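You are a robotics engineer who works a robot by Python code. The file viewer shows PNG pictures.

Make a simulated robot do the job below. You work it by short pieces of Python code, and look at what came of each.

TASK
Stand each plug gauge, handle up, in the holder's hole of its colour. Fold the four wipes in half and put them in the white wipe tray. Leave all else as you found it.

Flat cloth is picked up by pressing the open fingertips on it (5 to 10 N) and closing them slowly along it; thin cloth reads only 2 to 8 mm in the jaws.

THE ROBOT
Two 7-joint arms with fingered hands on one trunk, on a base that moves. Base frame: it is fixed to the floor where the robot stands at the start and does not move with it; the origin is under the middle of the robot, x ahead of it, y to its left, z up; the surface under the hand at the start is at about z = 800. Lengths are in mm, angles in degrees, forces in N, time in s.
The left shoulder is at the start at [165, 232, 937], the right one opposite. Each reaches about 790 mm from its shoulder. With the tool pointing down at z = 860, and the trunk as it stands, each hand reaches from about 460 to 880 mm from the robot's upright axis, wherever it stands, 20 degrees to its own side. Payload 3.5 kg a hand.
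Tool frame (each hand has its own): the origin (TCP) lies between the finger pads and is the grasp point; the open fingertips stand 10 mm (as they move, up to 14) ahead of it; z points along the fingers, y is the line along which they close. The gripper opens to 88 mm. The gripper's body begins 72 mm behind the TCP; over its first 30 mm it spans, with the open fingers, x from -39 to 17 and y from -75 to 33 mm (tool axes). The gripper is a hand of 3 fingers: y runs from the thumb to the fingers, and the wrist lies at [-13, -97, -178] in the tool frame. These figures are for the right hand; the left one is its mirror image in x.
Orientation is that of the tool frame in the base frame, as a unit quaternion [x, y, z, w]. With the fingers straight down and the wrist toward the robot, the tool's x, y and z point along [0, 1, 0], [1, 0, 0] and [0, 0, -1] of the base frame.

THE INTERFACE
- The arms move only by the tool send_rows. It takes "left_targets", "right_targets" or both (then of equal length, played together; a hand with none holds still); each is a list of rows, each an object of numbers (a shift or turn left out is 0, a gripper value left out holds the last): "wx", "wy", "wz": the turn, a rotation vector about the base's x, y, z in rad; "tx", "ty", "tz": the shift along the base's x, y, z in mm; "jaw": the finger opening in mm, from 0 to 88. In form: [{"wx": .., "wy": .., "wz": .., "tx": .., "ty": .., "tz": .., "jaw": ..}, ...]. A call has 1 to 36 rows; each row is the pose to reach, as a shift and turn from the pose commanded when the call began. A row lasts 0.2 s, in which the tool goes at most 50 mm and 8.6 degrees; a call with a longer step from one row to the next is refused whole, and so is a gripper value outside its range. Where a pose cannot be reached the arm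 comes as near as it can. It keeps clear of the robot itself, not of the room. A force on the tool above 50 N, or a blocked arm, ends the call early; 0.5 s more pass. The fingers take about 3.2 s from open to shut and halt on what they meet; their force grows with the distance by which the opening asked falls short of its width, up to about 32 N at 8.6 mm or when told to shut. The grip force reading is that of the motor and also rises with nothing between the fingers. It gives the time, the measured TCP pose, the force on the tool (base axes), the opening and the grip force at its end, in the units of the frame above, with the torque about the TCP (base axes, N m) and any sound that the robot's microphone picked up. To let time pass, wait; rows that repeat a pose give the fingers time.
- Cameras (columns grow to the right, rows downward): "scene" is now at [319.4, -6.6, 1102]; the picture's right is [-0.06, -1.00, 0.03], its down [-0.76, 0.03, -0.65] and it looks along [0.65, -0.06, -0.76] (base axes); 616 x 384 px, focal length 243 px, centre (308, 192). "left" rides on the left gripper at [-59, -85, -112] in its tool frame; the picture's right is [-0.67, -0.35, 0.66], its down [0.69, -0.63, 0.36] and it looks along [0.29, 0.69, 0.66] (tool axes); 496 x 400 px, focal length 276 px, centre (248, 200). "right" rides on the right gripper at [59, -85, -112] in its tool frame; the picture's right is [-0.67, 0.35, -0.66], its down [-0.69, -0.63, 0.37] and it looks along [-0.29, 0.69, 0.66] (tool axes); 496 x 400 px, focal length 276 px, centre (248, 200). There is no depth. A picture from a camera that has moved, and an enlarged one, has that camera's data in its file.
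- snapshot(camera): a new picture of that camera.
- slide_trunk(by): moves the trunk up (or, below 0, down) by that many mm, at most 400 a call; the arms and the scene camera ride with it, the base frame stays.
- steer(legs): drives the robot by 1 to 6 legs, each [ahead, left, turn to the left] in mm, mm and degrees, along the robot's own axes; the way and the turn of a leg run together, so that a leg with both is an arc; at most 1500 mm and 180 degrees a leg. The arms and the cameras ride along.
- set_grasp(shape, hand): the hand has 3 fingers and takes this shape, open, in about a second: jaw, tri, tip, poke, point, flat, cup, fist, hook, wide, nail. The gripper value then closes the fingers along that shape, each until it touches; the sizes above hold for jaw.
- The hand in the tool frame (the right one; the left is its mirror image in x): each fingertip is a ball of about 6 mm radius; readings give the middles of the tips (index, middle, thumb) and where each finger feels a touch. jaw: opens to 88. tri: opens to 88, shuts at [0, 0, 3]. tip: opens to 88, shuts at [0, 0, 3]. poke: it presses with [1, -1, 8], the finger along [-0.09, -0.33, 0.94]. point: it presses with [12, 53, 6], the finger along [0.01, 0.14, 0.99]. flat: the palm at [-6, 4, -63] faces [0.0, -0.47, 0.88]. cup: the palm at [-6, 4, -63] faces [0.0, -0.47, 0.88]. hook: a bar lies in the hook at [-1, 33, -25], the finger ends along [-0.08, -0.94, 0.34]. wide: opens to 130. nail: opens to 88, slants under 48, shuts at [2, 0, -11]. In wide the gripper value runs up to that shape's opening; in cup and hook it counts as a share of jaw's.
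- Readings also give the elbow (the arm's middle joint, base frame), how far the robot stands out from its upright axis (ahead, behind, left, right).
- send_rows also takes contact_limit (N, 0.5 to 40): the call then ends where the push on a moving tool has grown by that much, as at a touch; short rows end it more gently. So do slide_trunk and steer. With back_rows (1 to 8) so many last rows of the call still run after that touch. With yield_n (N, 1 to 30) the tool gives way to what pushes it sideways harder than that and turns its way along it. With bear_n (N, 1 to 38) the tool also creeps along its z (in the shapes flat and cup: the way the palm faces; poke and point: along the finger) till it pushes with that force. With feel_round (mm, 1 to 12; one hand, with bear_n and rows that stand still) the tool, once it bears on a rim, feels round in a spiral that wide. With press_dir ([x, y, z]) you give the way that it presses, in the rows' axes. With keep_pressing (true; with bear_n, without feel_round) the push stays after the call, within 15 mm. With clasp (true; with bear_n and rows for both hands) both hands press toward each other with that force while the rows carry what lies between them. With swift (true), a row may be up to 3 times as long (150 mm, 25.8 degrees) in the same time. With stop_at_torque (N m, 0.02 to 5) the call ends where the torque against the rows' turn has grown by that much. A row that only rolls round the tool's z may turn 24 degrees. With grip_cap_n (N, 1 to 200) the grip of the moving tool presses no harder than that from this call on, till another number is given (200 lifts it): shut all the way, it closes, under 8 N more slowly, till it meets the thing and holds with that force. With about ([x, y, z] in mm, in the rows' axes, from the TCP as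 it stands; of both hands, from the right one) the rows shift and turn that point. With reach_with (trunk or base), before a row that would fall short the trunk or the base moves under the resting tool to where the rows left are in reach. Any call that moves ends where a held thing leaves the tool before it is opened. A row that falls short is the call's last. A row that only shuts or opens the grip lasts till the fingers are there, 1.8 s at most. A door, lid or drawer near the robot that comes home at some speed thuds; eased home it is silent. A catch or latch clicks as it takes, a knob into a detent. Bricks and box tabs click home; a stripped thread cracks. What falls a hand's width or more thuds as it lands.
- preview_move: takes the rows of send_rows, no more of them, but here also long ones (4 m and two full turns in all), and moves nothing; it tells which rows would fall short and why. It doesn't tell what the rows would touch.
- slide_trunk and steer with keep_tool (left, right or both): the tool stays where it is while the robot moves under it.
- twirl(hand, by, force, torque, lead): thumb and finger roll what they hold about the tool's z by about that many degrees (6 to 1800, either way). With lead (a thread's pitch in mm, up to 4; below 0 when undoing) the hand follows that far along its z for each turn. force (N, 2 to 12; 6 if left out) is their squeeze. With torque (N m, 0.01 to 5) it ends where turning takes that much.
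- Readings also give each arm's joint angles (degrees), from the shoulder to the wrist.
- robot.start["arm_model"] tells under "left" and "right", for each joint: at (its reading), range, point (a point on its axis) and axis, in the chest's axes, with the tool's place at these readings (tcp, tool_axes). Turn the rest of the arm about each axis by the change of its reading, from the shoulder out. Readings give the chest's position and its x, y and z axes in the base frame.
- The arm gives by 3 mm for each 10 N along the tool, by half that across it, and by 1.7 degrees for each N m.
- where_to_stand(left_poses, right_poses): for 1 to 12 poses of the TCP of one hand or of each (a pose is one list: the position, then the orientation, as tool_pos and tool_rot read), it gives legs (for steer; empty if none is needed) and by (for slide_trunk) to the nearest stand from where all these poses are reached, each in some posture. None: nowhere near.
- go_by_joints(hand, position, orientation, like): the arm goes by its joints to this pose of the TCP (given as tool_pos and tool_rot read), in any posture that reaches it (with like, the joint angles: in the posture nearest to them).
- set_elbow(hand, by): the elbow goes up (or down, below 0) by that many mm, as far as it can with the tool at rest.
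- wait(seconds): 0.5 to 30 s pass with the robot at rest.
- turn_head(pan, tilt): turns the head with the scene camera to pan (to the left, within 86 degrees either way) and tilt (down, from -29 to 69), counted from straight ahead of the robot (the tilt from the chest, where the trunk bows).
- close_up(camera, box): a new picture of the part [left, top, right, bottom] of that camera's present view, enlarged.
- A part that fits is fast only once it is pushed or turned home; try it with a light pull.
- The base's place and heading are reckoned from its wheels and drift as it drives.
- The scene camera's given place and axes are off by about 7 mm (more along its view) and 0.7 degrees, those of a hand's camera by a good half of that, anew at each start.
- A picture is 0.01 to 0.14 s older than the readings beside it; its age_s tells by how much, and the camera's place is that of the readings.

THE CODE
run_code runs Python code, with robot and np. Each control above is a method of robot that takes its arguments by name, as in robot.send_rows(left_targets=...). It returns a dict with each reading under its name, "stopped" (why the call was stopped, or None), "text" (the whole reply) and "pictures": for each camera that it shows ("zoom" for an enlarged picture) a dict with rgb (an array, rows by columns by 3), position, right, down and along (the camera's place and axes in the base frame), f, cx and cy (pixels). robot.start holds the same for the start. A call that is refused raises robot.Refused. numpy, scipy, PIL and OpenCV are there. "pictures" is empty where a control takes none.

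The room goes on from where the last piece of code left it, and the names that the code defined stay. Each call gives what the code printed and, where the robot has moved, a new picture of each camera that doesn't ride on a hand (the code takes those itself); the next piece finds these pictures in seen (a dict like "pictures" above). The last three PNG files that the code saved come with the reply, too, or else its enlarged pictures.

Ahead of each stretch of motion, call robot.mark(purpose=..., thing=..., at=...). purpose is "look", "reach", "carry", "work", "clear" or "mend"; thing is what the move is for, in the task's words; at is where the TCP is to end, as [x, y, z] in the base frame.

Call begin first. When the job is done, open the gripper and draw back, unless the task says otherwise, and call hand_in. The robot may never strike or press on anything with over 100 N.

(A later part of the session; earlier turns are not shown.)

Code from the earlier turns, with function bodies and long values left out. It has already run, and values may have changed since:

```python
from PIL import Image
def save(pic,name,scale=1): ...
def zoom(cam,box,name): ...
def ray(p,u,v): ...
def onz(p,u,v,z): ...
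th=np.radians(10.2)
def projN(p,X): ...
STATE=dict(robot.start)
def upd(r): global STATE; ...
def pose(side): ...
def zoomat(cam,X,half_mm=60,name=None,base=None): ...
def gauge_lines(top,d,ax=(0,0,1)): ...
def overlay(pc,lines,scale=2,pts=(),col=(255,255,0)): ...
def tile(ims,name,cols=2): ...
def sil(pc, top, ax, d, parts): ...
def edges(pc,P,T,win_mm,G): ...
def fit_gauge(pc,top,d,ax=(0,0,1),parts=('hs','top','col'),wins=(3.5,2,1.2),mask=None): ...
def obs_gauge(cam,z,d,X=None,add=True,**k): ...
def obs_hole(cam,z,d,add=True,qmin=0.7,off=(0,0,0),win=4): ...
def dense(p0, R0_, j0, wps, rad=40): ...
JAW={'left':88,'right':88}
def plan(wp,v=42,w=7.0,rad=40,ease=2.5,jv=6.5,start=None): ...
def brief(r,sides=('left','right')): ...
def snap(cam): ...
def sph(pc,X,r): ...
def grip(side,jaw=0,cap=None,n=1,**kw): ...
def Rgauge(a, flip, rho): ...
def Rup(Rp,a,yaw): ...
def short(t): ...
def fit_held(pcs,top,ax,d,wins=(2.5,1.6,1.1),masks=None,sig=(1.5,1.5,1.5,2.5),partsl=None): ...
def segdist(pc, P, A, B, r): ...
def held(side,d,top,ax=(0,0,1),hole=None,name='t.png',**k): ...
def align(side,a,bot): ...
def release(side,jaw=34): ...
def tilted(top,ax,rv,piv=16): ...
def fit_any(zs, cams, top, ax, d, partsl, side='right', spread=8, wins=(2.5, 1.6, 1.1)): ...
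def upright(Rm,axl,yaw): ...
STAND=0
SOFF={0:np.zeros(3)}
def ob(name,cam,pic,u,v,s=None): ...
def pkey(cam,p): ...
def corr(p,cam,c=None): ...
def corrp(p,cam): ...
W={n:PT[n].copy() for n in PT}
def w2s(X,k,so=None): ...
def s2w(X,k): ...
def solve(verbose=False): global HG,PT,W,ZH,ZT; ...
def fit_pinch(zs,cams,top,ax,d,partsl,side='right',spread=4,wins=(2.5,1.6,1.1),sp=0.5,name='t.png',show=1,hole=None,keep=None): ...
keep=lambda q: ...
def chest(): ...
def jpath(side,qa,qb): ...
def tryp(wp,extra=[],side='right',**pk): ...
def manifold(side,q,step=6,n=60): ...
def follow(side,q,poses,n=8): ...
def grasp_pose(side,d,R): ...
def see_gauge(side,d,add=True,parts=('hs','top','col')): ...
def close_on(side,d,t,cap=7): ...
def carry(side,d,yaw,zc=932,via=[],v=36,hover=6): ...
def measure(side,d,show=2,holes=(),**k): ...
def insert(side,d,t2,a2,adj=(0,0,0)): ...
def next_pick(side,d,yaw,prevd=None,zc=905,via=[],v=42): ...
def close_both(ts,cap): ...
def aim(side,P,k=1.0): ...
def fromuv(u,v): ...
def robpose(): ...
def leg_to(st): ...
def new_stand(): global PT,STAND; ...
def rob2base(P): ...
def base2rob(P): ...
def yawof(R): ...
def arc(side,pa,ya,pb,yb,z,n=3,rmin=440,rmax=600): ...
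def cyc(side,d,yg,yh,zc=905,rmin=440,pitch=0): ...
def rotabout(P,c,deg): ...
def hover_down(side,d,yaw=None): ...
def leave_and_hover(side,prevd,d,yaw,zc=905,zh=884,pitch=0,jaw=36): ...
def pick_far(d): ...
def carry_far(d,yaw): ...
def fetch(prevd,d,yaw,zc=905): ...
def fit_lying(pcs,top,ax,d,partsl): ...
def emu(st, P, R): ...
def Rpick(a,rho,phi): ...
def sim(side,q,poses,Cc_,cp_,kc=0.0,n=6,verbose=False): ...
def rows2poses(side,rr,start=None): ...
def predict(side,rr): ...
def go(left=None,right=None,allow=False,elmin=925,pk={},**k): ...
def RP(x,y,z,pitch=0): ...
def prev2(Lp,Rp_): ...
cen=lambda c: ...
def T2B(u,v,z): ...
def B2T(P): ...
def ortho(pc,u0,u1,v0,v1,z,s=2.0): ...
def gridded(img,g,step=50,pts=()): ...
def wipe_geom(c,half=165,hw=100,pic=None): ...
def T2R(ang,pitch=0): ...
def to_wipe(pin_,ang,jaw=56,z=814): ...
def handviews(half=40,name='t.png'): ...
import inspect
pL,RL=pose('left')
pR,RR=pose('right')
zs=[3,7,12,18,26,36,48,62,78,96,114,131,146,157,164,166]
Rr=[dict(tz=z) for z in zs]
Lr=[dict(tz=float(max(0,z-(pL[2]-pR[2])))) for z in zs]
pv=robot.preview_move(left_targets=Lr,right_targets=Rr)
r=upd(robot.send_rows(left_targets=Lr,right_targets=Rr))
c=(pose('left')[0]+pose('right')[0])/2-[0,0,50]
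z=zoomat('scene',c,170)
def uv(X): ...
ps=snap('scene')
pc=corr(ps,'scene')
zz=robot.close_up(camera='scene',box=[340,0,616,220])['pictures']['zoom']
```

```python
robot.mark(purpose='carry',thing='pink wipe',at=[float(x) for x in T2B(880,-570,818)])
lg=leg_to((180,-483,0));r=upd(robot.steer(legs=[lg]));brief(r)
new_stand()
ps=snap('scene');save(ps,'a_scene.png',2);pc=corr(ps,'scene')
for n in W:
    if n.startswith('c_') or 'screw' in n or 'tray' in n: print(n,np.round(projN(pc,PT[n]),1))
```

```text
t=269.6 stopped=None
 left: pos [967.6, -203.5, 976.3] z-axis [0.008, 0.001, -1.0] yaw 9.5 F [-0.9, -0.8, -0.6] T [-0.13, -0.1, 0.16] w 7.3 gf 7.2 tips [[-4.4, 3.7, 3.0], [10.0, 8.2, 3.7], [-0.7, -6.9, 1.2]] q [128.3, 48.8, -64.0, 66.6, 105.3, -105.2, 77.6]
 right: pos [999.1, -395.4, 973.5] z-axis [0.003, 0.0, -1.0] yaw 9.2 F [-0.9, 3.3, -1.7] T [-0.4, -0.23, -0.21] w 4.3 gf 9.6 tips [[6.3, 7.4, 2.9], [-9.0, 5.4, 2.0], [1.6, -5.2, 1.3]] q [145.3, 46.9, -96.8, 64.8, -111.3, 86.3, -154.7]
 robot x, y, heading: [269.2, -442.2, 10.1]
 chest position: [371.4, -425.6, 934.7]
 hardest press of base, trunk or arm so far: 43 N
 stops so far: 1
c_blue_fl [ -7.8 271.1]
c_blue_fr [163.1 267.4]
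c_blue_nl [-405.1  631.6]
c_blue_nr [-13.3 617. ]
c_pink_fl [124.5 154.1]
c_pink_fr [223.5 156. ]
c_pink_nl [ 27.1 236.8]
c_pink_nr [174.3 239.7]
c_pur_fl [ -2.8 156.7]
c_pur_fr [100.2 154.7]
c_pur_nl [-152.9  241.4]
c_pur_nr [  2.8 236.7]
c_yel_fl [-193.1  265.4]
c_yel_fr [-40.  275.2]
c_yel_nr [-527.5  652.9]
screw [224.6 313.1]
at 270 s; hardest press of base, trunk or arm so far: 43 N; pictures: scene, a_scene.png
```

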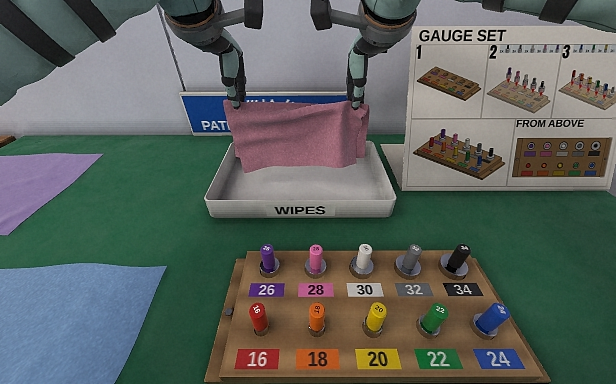

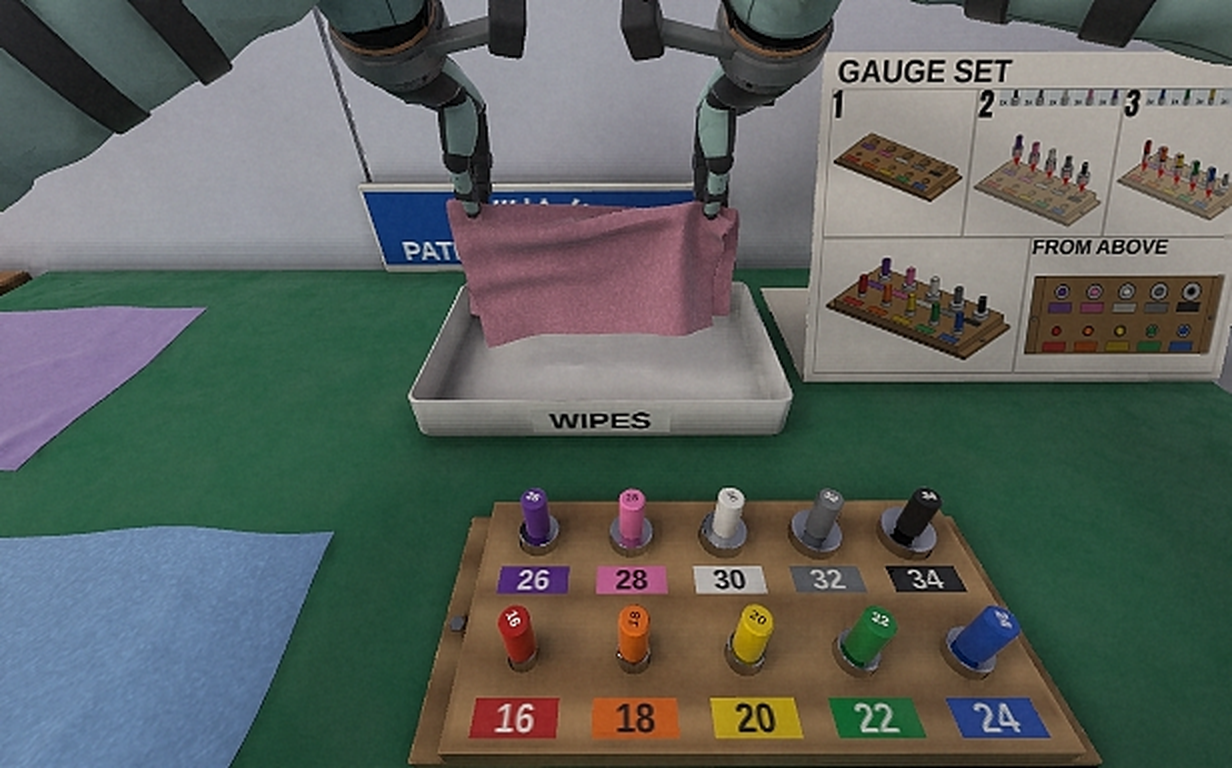

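```python
ob('c_blue_fr','scene',ps,333.5/2,532.5/2,0.6);ob('c_pur_fr','scene',ps,207/2,308.5/2,0.6);ob('c_pur_nr','scene',ps,17/2,470/2,0.6);ob('screw','scene',ps,457/2,623.5/2,0.6)
solve();pc=corr(ps,'scene');print(SOFF[STAND])
for nm,px,z_ in(('nl rim',(410,399),843),('nr rim',(791,399),843),('fl rim',(464,283),843),('fr rim',(745,283),843),('nl base',(424,434),801),('nr base',(780,434),801),('card bl',(803,381),801)):
    print(nm,B2T(onz(pc,px[0]/2,px[1]/2,z_)))
for s in('left','right'):print(s,B2T(pose(s)[0]))
def laypath(vc,half,uf,zf,us=None,pit=(12,18)):
    us=us or uf+118
    pts=[(us,zf+128,pit[0]),(us-22,zf+92,pit[0]+2),(uf+18,zf+12,pit[1]),(uf,zf,pit[1])]
    return {s:[(T2B(u_,vc+sg*half,z_),T2R(0,p_),None) for u_,z_,p_ in pts] for s,sg in(('left',1),('right',-1))}
wp=laypath(-472,97.3,880,817)
rows,_=plan(wp,v=22,rad=20,ease=3)
print(len(rows['left_targets']),robot.preview_move(**rows)['text'])
for s in wp:
    o=predict(s,rows[s+'_targets']);print(s,[np.round(B2T(x[1])).tolist() for x in o[::3]+o[-1:]])
```

```text
cal {'scene': [2.34, -3.07, -2.74, -0.0, 0.16, 0.37], 'left': [-0.04, 2.35, 5.46, -0.29, -0.03, -0.07], 'right': [-3.1, 2.23, -7.14, 0.05, -0.39, 0.28]} zt,hg,zh [800.5  61.9 826.4] rms 0.4 stand [4.27, -4.55, -0.23] last pose err [-0.0, 0.0, 0.03, 0.01, -0.0, -0.0]
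[ 4.3 -4.6 -0.2]
nl rim [ 820.8 -302.7  843. ]
nr rim [ 819.6 -627.9  843. ]
fl rim [1025.7 -300.   843. ]
fr rim [1023.8 -630.3  843. ]
nl base [ 820.1 -304.1  801. ]
nr base [ 819.  -627.4  801. ]
card bl [ 894.1 -670.4  801. ]
left [ 912.4 -363.5  976.3]
right [ 910.2 -557.9  973.5]
15 every row is in reach
left fingertips at the last pose, as now bent (base frame): [[943.0, -224.0, 815.0], [944.0, -208.0, 817.0], [931.0, -222.0, 814.0]]
right fingertips at the last pose, as now bent (base frame): [[977.0, -404.0, 816.0], [978.0, -419.0, 816.0], [966.0, -411.0, 814.0]]
left [[620.0, -170.0, 1038.0], [630.0, -189.0, 1021.0], [633.0, -175.0, 994.0], [622.0, -131.0, 974.0], [611.0, -105.0, 956.0], [609.0, -100.0, 953.0]]
right [[599.0, -759.0, 1100.0], [613.0, -750.0, 1079.0], [619.0, -769.0, 1058.0], [610.0, -804.0, 1055.0], [606.0, -823.0, 1049.0], [604.0, -826.0, 1048.0]]
at 270 s; hardest press of base, trunk or arm so far: 43 N; pictures: scene
```

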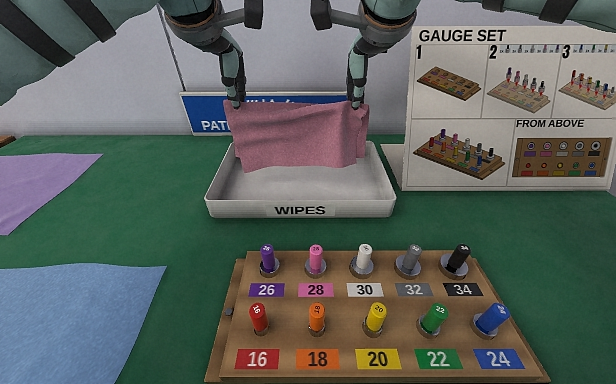

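```python
wp=laypath(-465,97.3,888,819,us=1000,pit=(11,15))
robot.mark(purpose='carry',thing='pink wipe',at=[float(x) for x in wp['right'][-1][0]])
r=go(**wp,pk=dict(v=19,rad=18,ease=3),hold=1)
z=zoomat('scene',T2B(921,-465,810),130);save(z,'z.png',2)
tile([Image.fromarray(snap(s)['rgb']).resize((744,600)) for s in('left','right')],'t.png',2)
```

```text
left elbow predicted: min 957 end 957
  right elbow predicted: min 1048 end 1048
rows 18 t=274.6 stopped=None
 left: pos [943.3, -210.8, 819.3] z-axis [0.258, 0.042, -0.965] yaw 10.1 F [-0.9, -1.6, 0.6] T [-0.13, -0.19, 0.16] w 7.3 gf 7.1 tips [[-4.4, 3.7, 3.0], [10.0, 8.2, 3.7], [-0.7, -6.9, 1.2]] q [108.2, 58.3, -69.5, 102.1, 70.7, -88.3, 100.2]
 right: pos [977.8, -402.6, 819.0] z-axis [0.254, 0.043, -0.966] yaw 10.1 F [0.8, 1.8, 3.3] T [-0.24, 0.38, 0.17] w 4.3 gf 10.1 tips [[6.3, 7.4, 2.9], [-9.0, 5.4, 2.0], [0.9, -5.0, 0.9]] q [133.2, 55.7, -103.0, 100.3, -145.5, 71.0, -109.2]
 left joints allow a turn about the tool's z of: [140.0, -60.0]
 right joints allow a turn about the tool's z of: [120.0, -40.0]
 robot x, y, heading: [269.2, -442.2, 10.1]
 chest position: [370.9, -425.0, 934.7]
 hardest press of base, trunk or arm so far: 43 N
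 stops so far: 1
 elbows [622.0, 3.0, 956.0] [745.0, -701.0, 1049.0]
at 275 s; hardest press of base, trunk or arm so far: 43 N; pictures: scene, z.png, t.png
```

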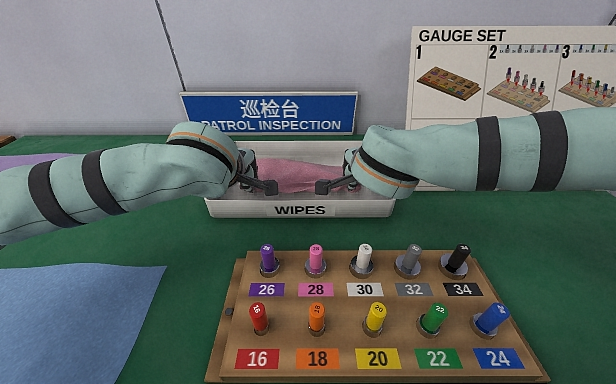

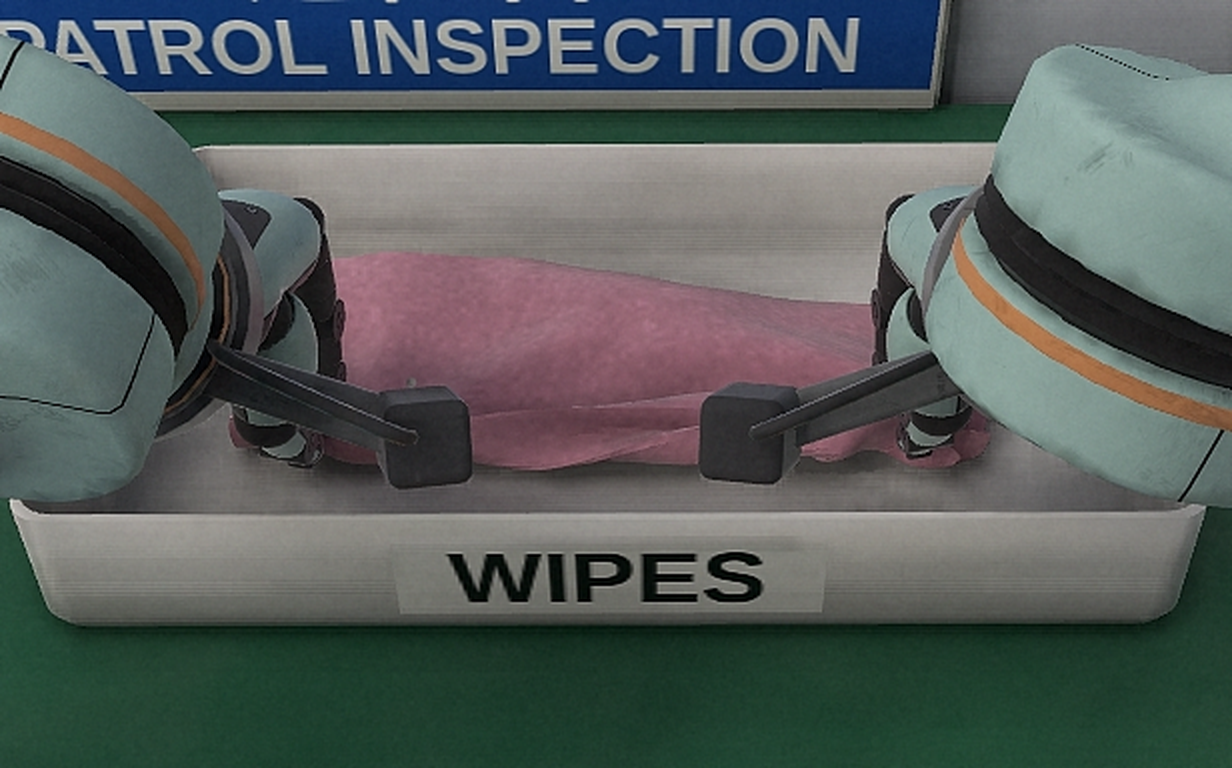

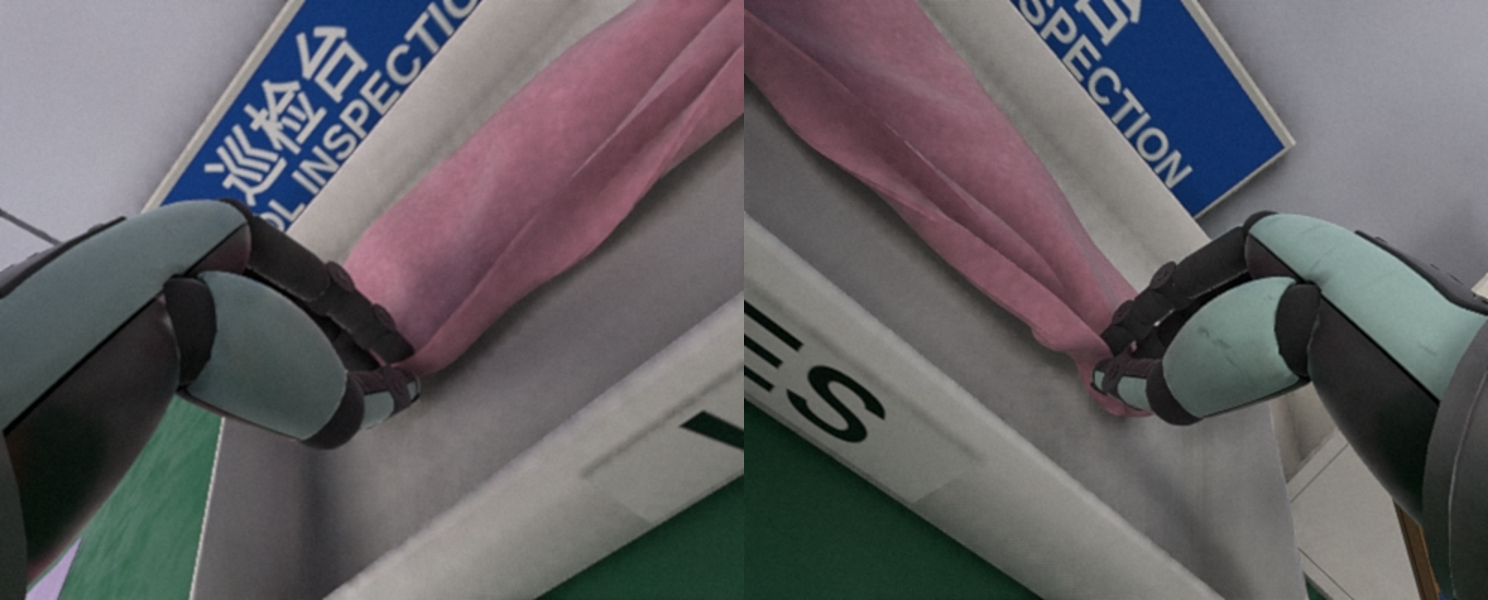

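```python
zl=zoomat('left',T2B(960,-420,812),80);zr=zoomat('right',T2B(960,-480,812),80);zs_=zoomat('scene',T2B(960,-465,812),70)
save(zl,'a.png',2);save(zr,'b.png',2);save(zs_,'c.png',2)
```

```text
at 275 s; hardest press of base, trunk or arm so far: 43 N; pictures: a.png, b.png, c.png
```

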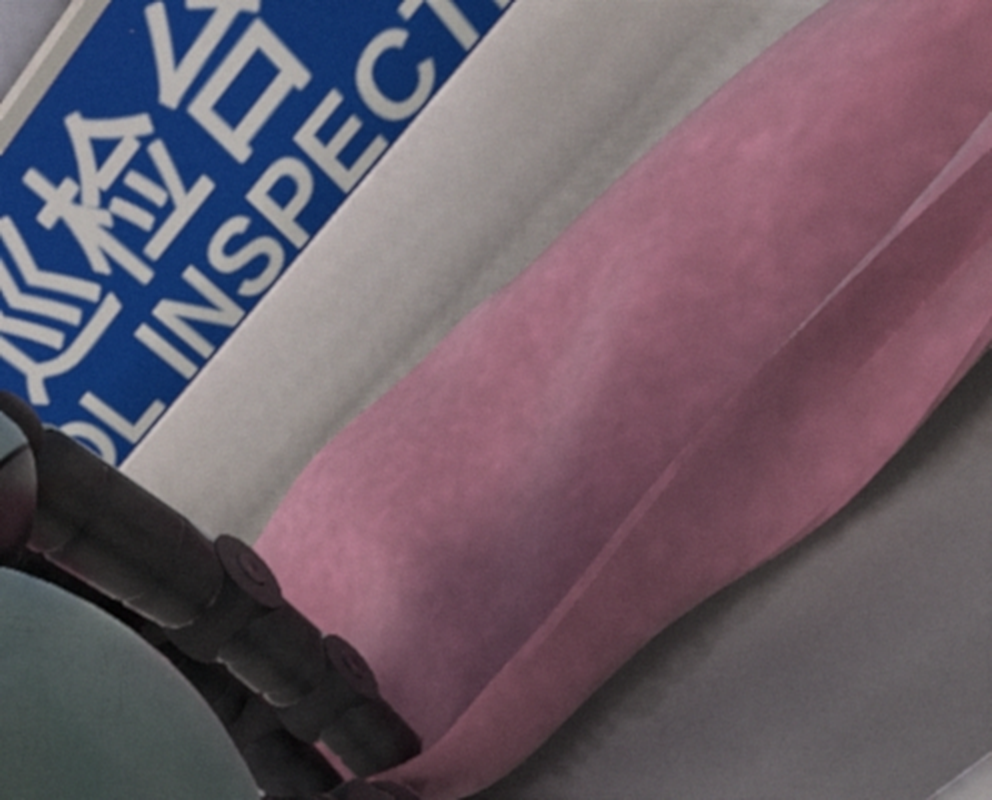

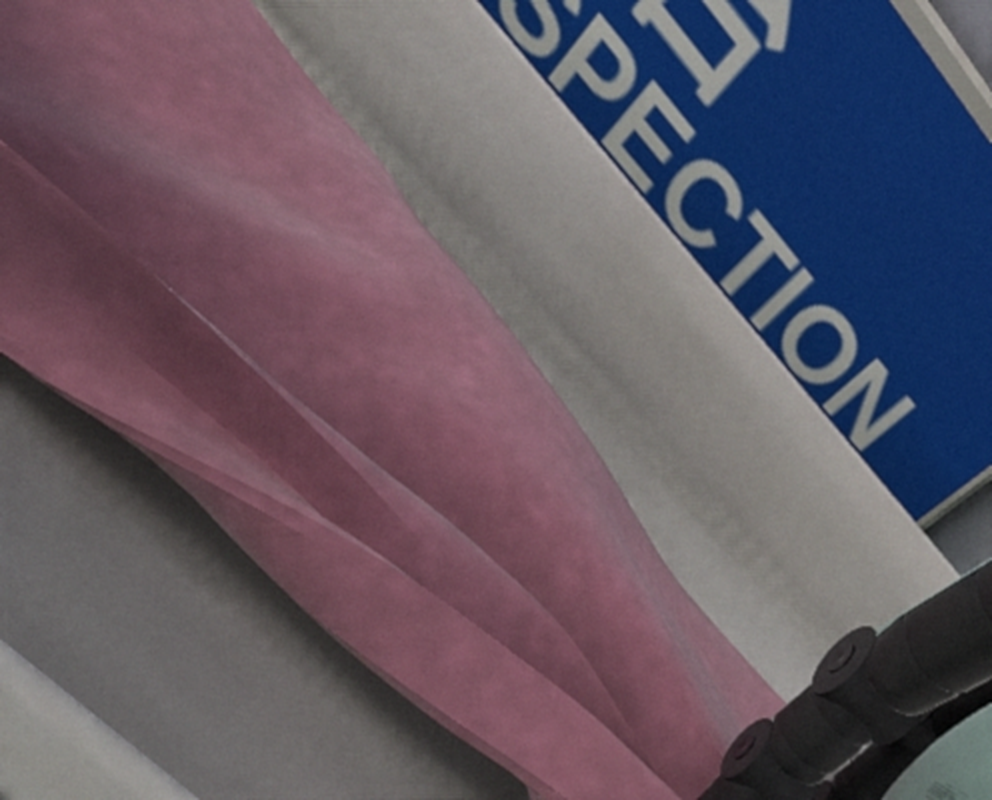

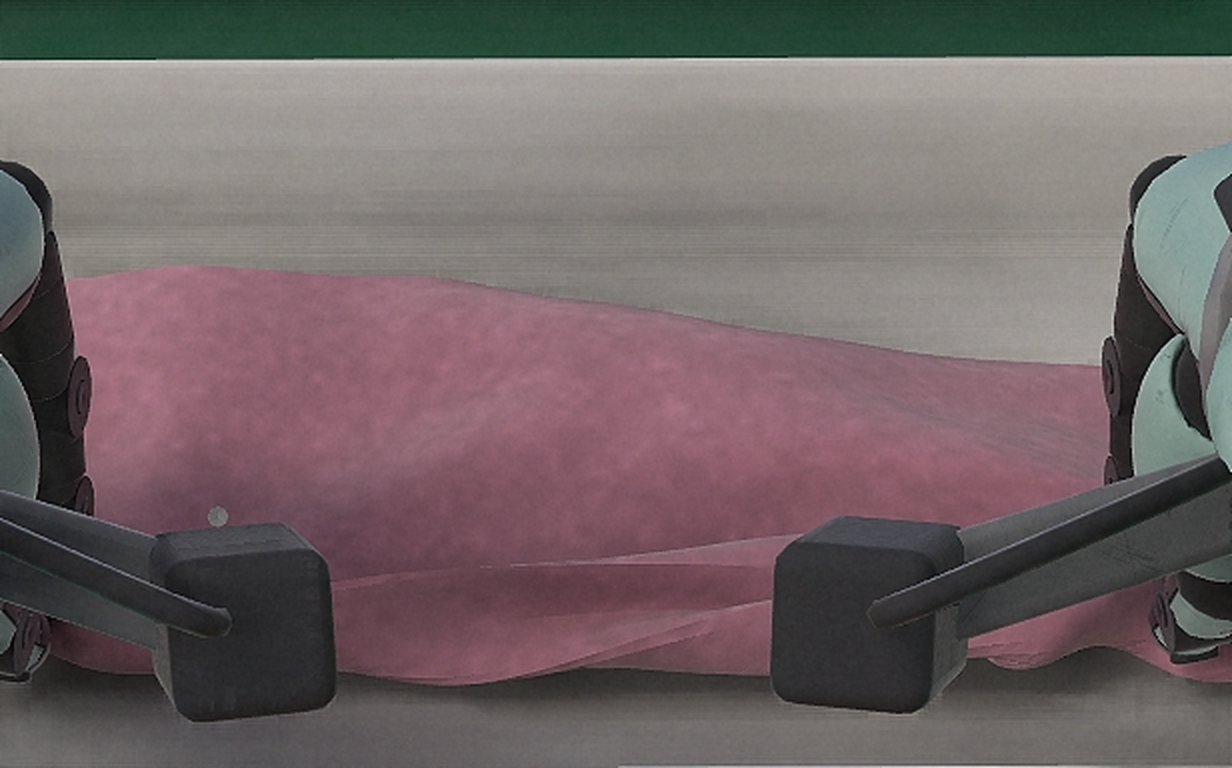

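```python
def sil_tri(pa,cama,ptsa,pb,camb,curveb,sc=2):
    A=corr(pa,cama);Bc=corr(pb,camb);cb=np.array(curveb,float)/sc
    for q in ptsa:
        o_,d_=ray(A,q[0]/sc,q[1]/sc);best=None
        for z_ in np.arange(800,850,0.25):
            X=o_+d_*(z_-o_[2])/d_[2];c_=projN(Bc,X);e=abs(np.interp(c_[0],cb[:,0],cb[:,1])-c_[1])
            if best is None or e<best[0]:best=(e,X)
        print(np.round(B2T(best[1]),1),round(best[0],1))
cv=[(70,279),(130,271),(200,266),(330,275),(430,279),(520,294),(650,310),(780,333),(900,352),(1000,361),(1100,366)]
sil_tri(zl,'left',[(258,540),(320,452),(400,380),(495,293),(600,197),(720,85),(820,8)],zs_,'scene',cv)
sil_tri(zr,'right',[(265,10),(380,165),(470,285),(580,425),(660,560),(770,690)],zs_,'scene',cv)
```

```text
[ 988.1 -358.3  817.5] 0.1
[ 985.1 -384.7  822.2] 0.1
[ 987.2 -408.3  819. ] 0.1
[ 987.3 -435.5  816.5] 0.1
[ 978.9 -461.8  817.5] 0.1
[ 967.4 -486.8  820.2] 0.0
[ 967.1 -506.6  816.5] 0.1
[ 981.9 -400.1  823. ] 0.1
[ 992.2 -428.3  814.8] 0.1
[ 984.4 -458.1  814.5] 0.1
[ 968.4 -494.5  818. ] 0.1
[ 980.9 -528.2  804. ] 0.1
[ 982.6 -570.7  800.5] 0.1
at 275 s; hardest press of base, trunk or arm so far: 43 N; pictures: none, as the robot has not moved
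```

```python
def twopath(pts,vc=-465,half=97.3,ang=0):
    return {s:[(T2B(q[0],vc+sg*half,q[1]),T2R(ang,q[2]),q[3] if len(q)>3 else None) for q in pts] for s,sg in(('left',1),('right',-1))}
pts=[(865,895,8),(800,984,0),(782,975,0),(787,935,0),(830,915,0),(900,882,1),(955,832,3),(972,819,3)]
wp=twopath(pts)
rows,_=plan(wp,v=22,rad=18,ease=3)
print(len(rows['left_targets']),robot.preview_move(**rows)['text'])
for s in wp:
    o=predict(s,rows[s+'_targets']);print(s,[np.round(B2T(x[1])).tolist() for x in o[::3]+o[-1:]])
```

```text
24 every row is in reach
left fingertips at the last pose, as now bent (base frame): [[1033.0, -202.0, 816.0], [1034.0, -187.0, 816.0], [1021.0, -200.0, 817.0]]
right fingertips at the last pose, as now bent (base frame): [[1067.0, -382.0, 816.0], [1067.0, -397.0, 817.0], [1056.0, -389.0, 818.0]]
left [[608.0, -100.0, 957.0], [606.0, -104.0, 988.0], [598.0, -107.0, 1026.0], [584.0, -110.0, 1063.0], [588.0, -99.0, 1041.0], [608.0, -118.0, 1012.0], [625.0, -143.0, 985.0], [636.0, -168.0, 958.0], [639.0, -178.0, 953.0]]
right [[607.0, -815.0, 1050.0], [594.0, -818.0, 1077.0], [574.0, -820.0, 1107.0], [552.0, -822.0, 1133.0], [562.0, -829.0, 1116.0], [588.0, -809.0, 1093.0], [612.0, -785.0, 1064.0], [631.0, -761.0, 1028.0], [636.0, -752.0, 1018.0]]
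at 275 s; hardest press of base, trunk or arm so far: 43 N; pictures: scene
```

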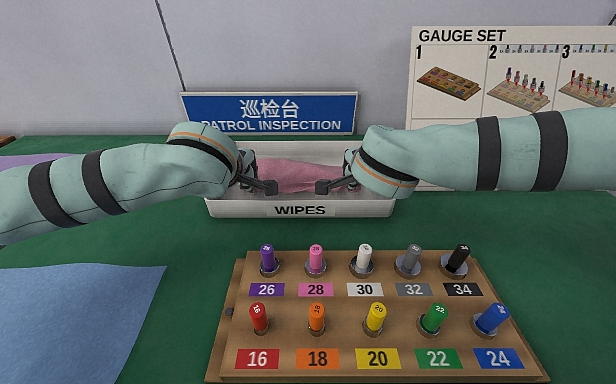

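```python
wp=twopath([(868,895,8),(815,975,2),(783,982,0)])
robot.mark(purpose='mend',thing='pink wipe',at=[float(x) for x in T2B(972,-562,819)])
r=go(**wp,pk=dict(v=24,rad=25,ease=3),hold=0)
z=zoomat('scene',T2B(800,-465,900),150);save(z,'z.png',2)
tile([Image.fromarray(snap(s)['rgb']).resize((744,600)) for s in('left','right')],'t.png',2)
```

```text
left elbow predicted: min 957 end 1069
  right elbow predicted: min 1050 end 1137
rows 12 t=277.5 stopped=None
 left: pos [841.5, -230.3, 981.6] z-axis [-0.002, 0.004, -1.0] yaw 9.9 F [-0.6, 0.7, 0.0] T [-0.33, -0.17, -0.07] w 7.3 gf 7.1 tips [[-4.4, 3.7, 3.0], [10.0, 8.2, 3.7], [-0.7, -6.9, 1.2]] q [134.7, 63.7, -69.0, 100.8, 120.4, -113.5, 103.8]
 right: pos [874.6, -421.8, 981.4] z-axis [0.003, 0.003, -1.0] yaw 10.1 F [1.6, 1.2, -1.4] T [-0.08, 0.06, -0.07] w 4.0 gf 10.0 tips [[6.3, 7.4, 2.9], [-9.0, 5.4, 2.0], [1.4, -5.3, 1.0]] q [155.1, 62.3, -97.0, 100.2, -113.6, 92.4, -137.5]
 left joints allow a turn about the tool's z of: [100.0, -70.0]
 right joints allow a turn about the tool's z of: [110.0, -30.0]
 robot x, y, heading: [269.2, -442.2, 10.1]
 chest position: [370.8, -425.1, 934.1]
 hardest press of base, trunk or arm so far: 43 N
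 stops so far: 1
 elbows [591.0, -7.0, 1071.0] [687.0, -725.0, 1135.0]
at 280 s; hardest press of base, trunk or arm so far: 43 N; pictures: scene, z.png, t.png
```

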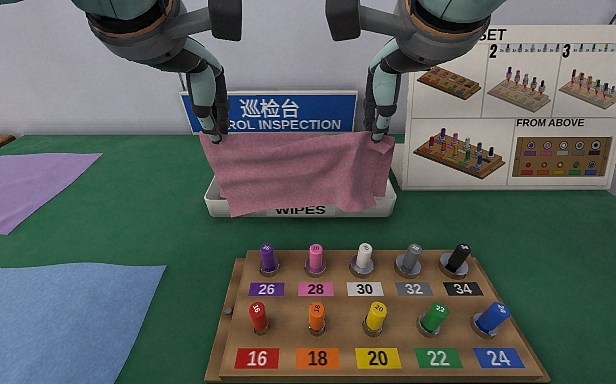

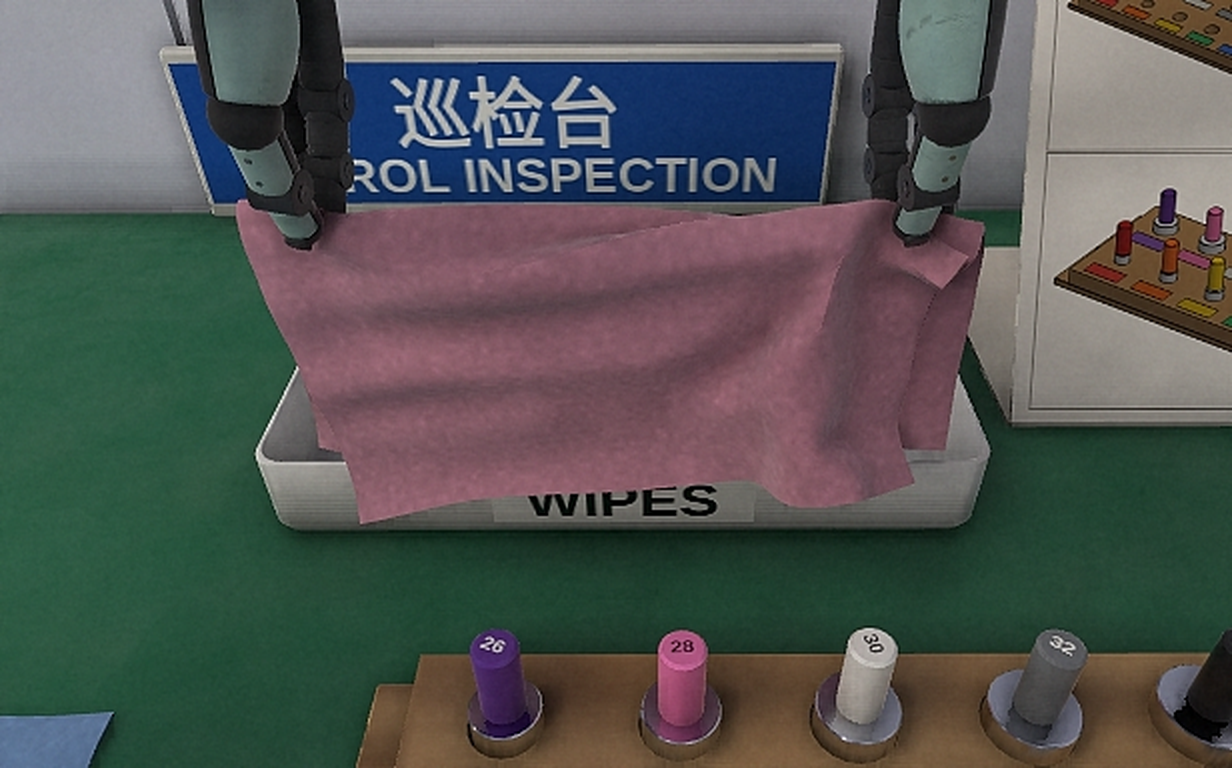

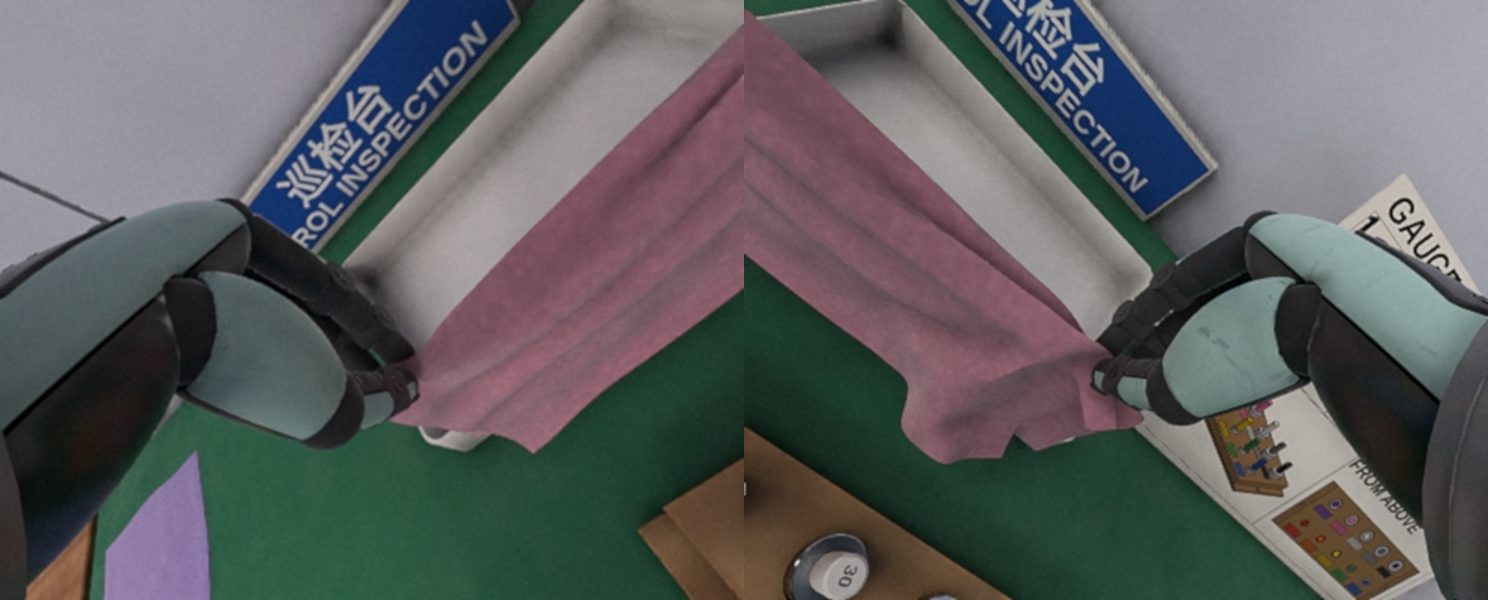

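```python
def tri2(*obs):
    A=np.zeros((3,3));b=np.zeros(3)
    for pic,cam,x,y in obs:
        o_,d_=ray(corr(pic,cam),x,y);d_=d_/np.linalg.norm(d_);M=np.eye(3)-np.outer(d_,d_);A+=M;b+=M@o_
    return np.linalg.solve(A,b)
pl=snap('left');pr=snap('right')
for nm,a_,cam,pic,b_ in(('nl',(360,523),'left',pl,(535,454)),('fl',(320,448),'left',pl,(478,440)),('nr',(913,482),'right',pr,(260,457)),('fr',(946,448),'right',pr,(292,451))):
    print(nm,B2T(tri2((z,'scene',a_[0]/2,a_[1]/2),(pic,cam,b_[0]/1.5,b_[1]/1.5))))
print(B2T(pose('left')[0]),B2T(pose('right')[0]))
```

```text
nl [ 773.7 -360.3  849.9]
fl [ 787.7 -346.6  878.1]
nr [ 770.3 -579.8  875.2]
fr [ 780.3 -592.2  883.5]
[ 783.6 -368.   981.6] [ 783.  -562.4  981.4]
at 280 s; hardest press of base, trunk or arm so far: 43 N; pictures: none, as the robot has not moved
```

```python
wp=twopath([(787,935,0),(830,912,0),(900,878,1),(957,832,3),(974,819,3)])
robot.mark(purpose='carry',thing='pink wipe',at=[float(x) for x in wp['right'][-1][0]])
r=go(**wp,pk=dict(v=21,rad=18,ease=3),hold=1)
z=zoomat('scene',T2B(921,-465,810),130);save(z,'z.png',2)
tile([Image.fromarray(snap(s)['rgb']).resize((744,600)) for s in('left','right')],'t.png',2)
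```

```text
left elbow predicted: min 955 end 955
  right elbow predicted: min 1016 end 1016
rows 17 t=283.1 stopped=None
 left: pos [1028.7, -197.7, 818.9] z-axis [0.051, 0.004, -0.999] yaw 9.8 F [-1.1, -0.5, -1.2] T [-0.34, -0.13, 0.14] w 7.3 gf 7.0 tips [[-4.4, 3.7, 3.0], [10.0, 8.2, 3.7], [-0.7, -6.9, 1.2]] q [113.1, 42.7, -66.9, 62.0, 84.5, -82.1, 70.7]
 right: pos [1063.2, -388.4, 820.0] z-axis [0.052, 0.006, -0.999] yaw 9.8 F [-1.3, 1.6, 0.6] T [-0.3, -0.15, -0.11] w 4.0 gf 9.9 tips [[6.3, 7.4, 2.9], [-9.0, 5.4, 2.0], [1.4, -5.3, 1.0]] q [128.3, 41.6, -97.6, 60.3, -117.2, 66.4, -143.6]
 left joints allow a turn about the tool's z of: [60.0, -50.0]
 right joints allow a turn about the tool's z of: [50.0, -20.0]
 robot x, y, heading: [269.2, -442.2, 10.1]
 chest position: [371.4, -424.9, 934.1]
 hardest press of base, trunk or arm so far: 43 N
 stops so far: 1
 elbows [665.0, -70.0, 956.0] [762.0, -632.0, 1017.0]
at 283 s; hardest press of base, trunk or arm so far: 43 N; pictures: scene, z.png, t.png
```

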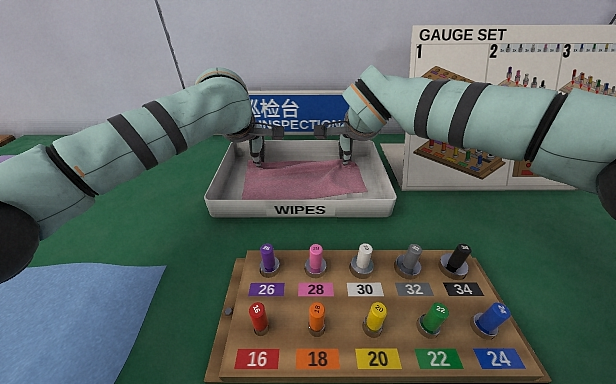

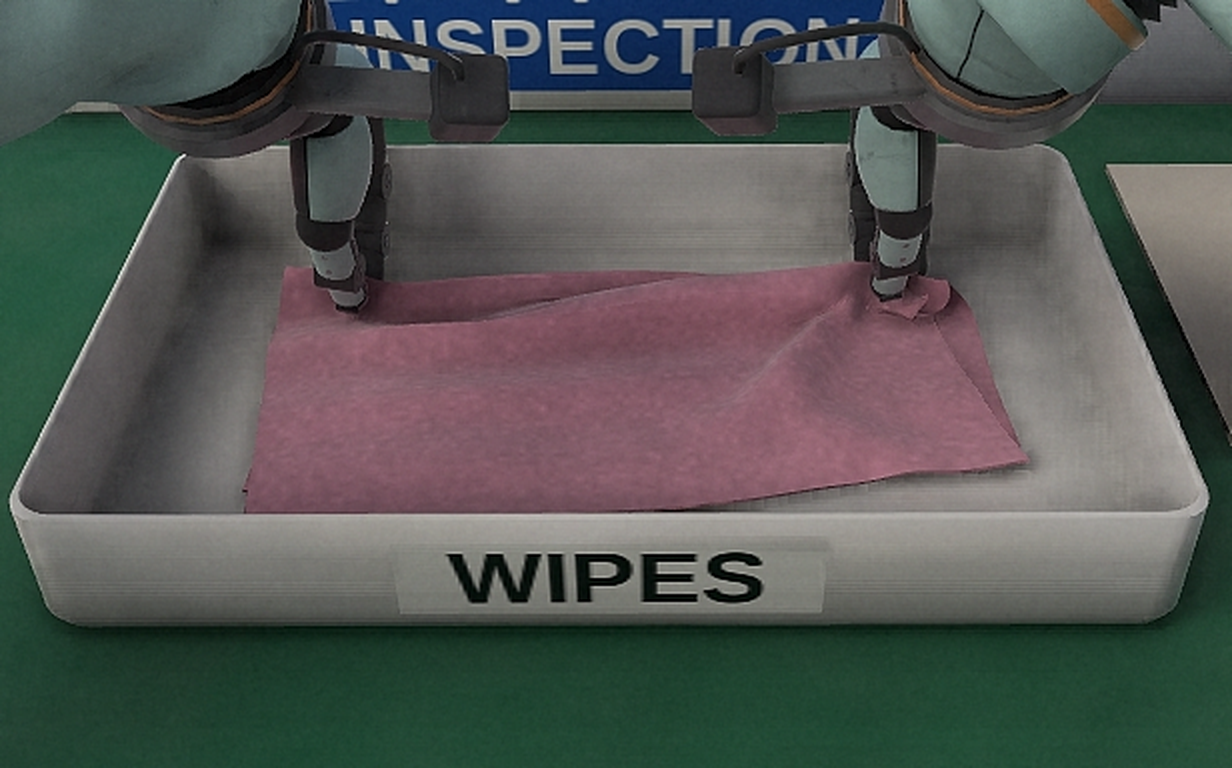

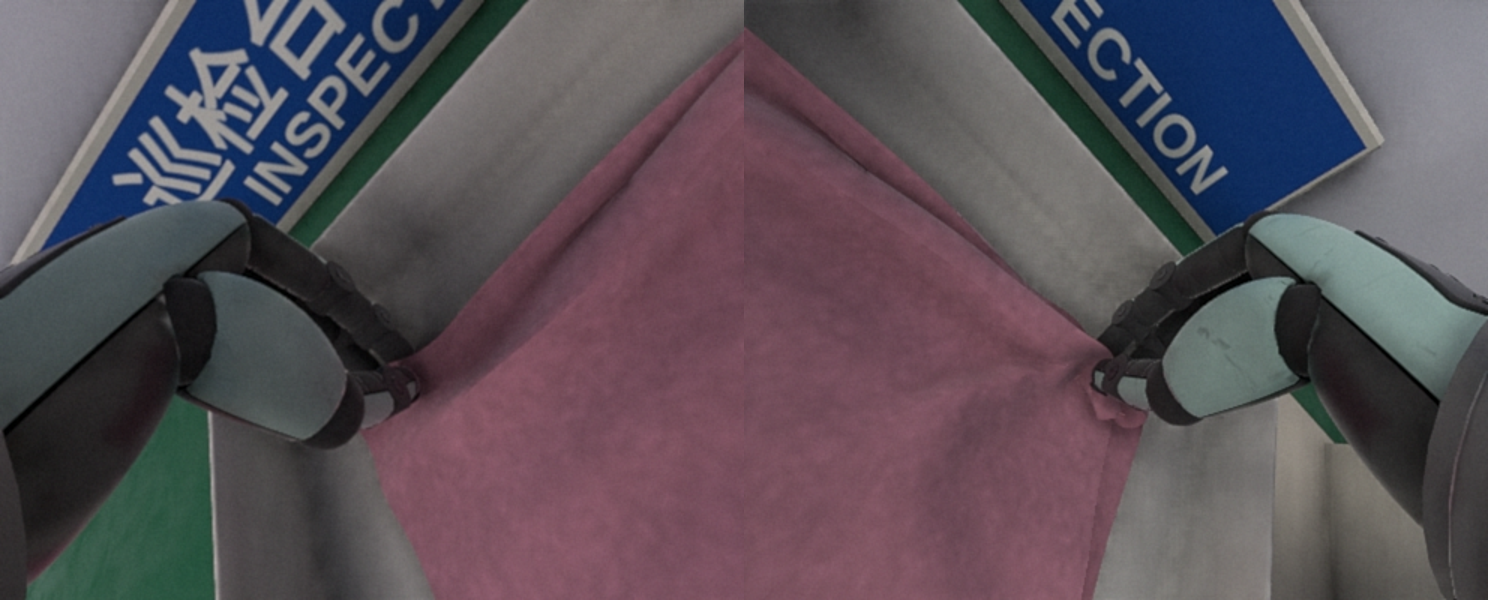

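```python
robot.mark(purpose='clear',thing='pink wipe',at=[float(x) for x in T2B(975,-562,850)])
r=upd(robot.send_rows(left_targets=[dict(jaw=24)],right_targets=[dict(jaw=24)]));JAW.update(left=24,right=24);brief(r)
z=zoomat('scene',T2B(941,-465,810),105);save(z,'z.png',2)
handviews(45,'t.png')
```

```text
t=285.1 stopped=None
 left: pos [1028.9, -197.5, 818.9] z-axis [0.051, 0.004, -0.999] yaw 9.8 F [-1.2, -0.4, -1.2] T [-0.31, -0.2, 0.09] w 24.8 gf 0.1 tips [[-5.5, 17.9, 2.9], [10.1, 17.8, 2.4], [-0.7, -18.7, 2.2]] q [113.1, 42.8, -66.9, 62.2, 84.5, -82.1, 70.7]
 right: pos [1063.1, -389.1, 819.5] z-axis [0.052, 0.006, -0.999] yaw 9.9 F [-0.5, 1.7, -0.9] T [-0.3, -0.02, -0.14] w 24.8 gf 0.0 tips [[5.0, 18.1, 3.1], [-9.1, 17.6, 3.4], [0.3, -18.3, 1.9]] q [128.3, 41.8, -97.6, 60.6, -117.3, 66.4, -143.4]
 left_mean force: [-1.18, -0.44, -1.23]
 right_mean force: [-0.7, 1.47, -0.35]
 left joints allow a turn about the tool's z of: [60.0, -50.0]
 right joints allow a turn about the tool's z of: [50.0, -20.0]
 robot x, y, heading: [269.2, -442.2, 10.1]
 chest position: [371.9, -424.9, 934.0]
 hardest press of base, trunk or arm so far: 43 N
 stops so far: 1
at 285 s; hardest press of base, trunk or arm so far: 43 N; pictures: scene, z.png, t.png
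```

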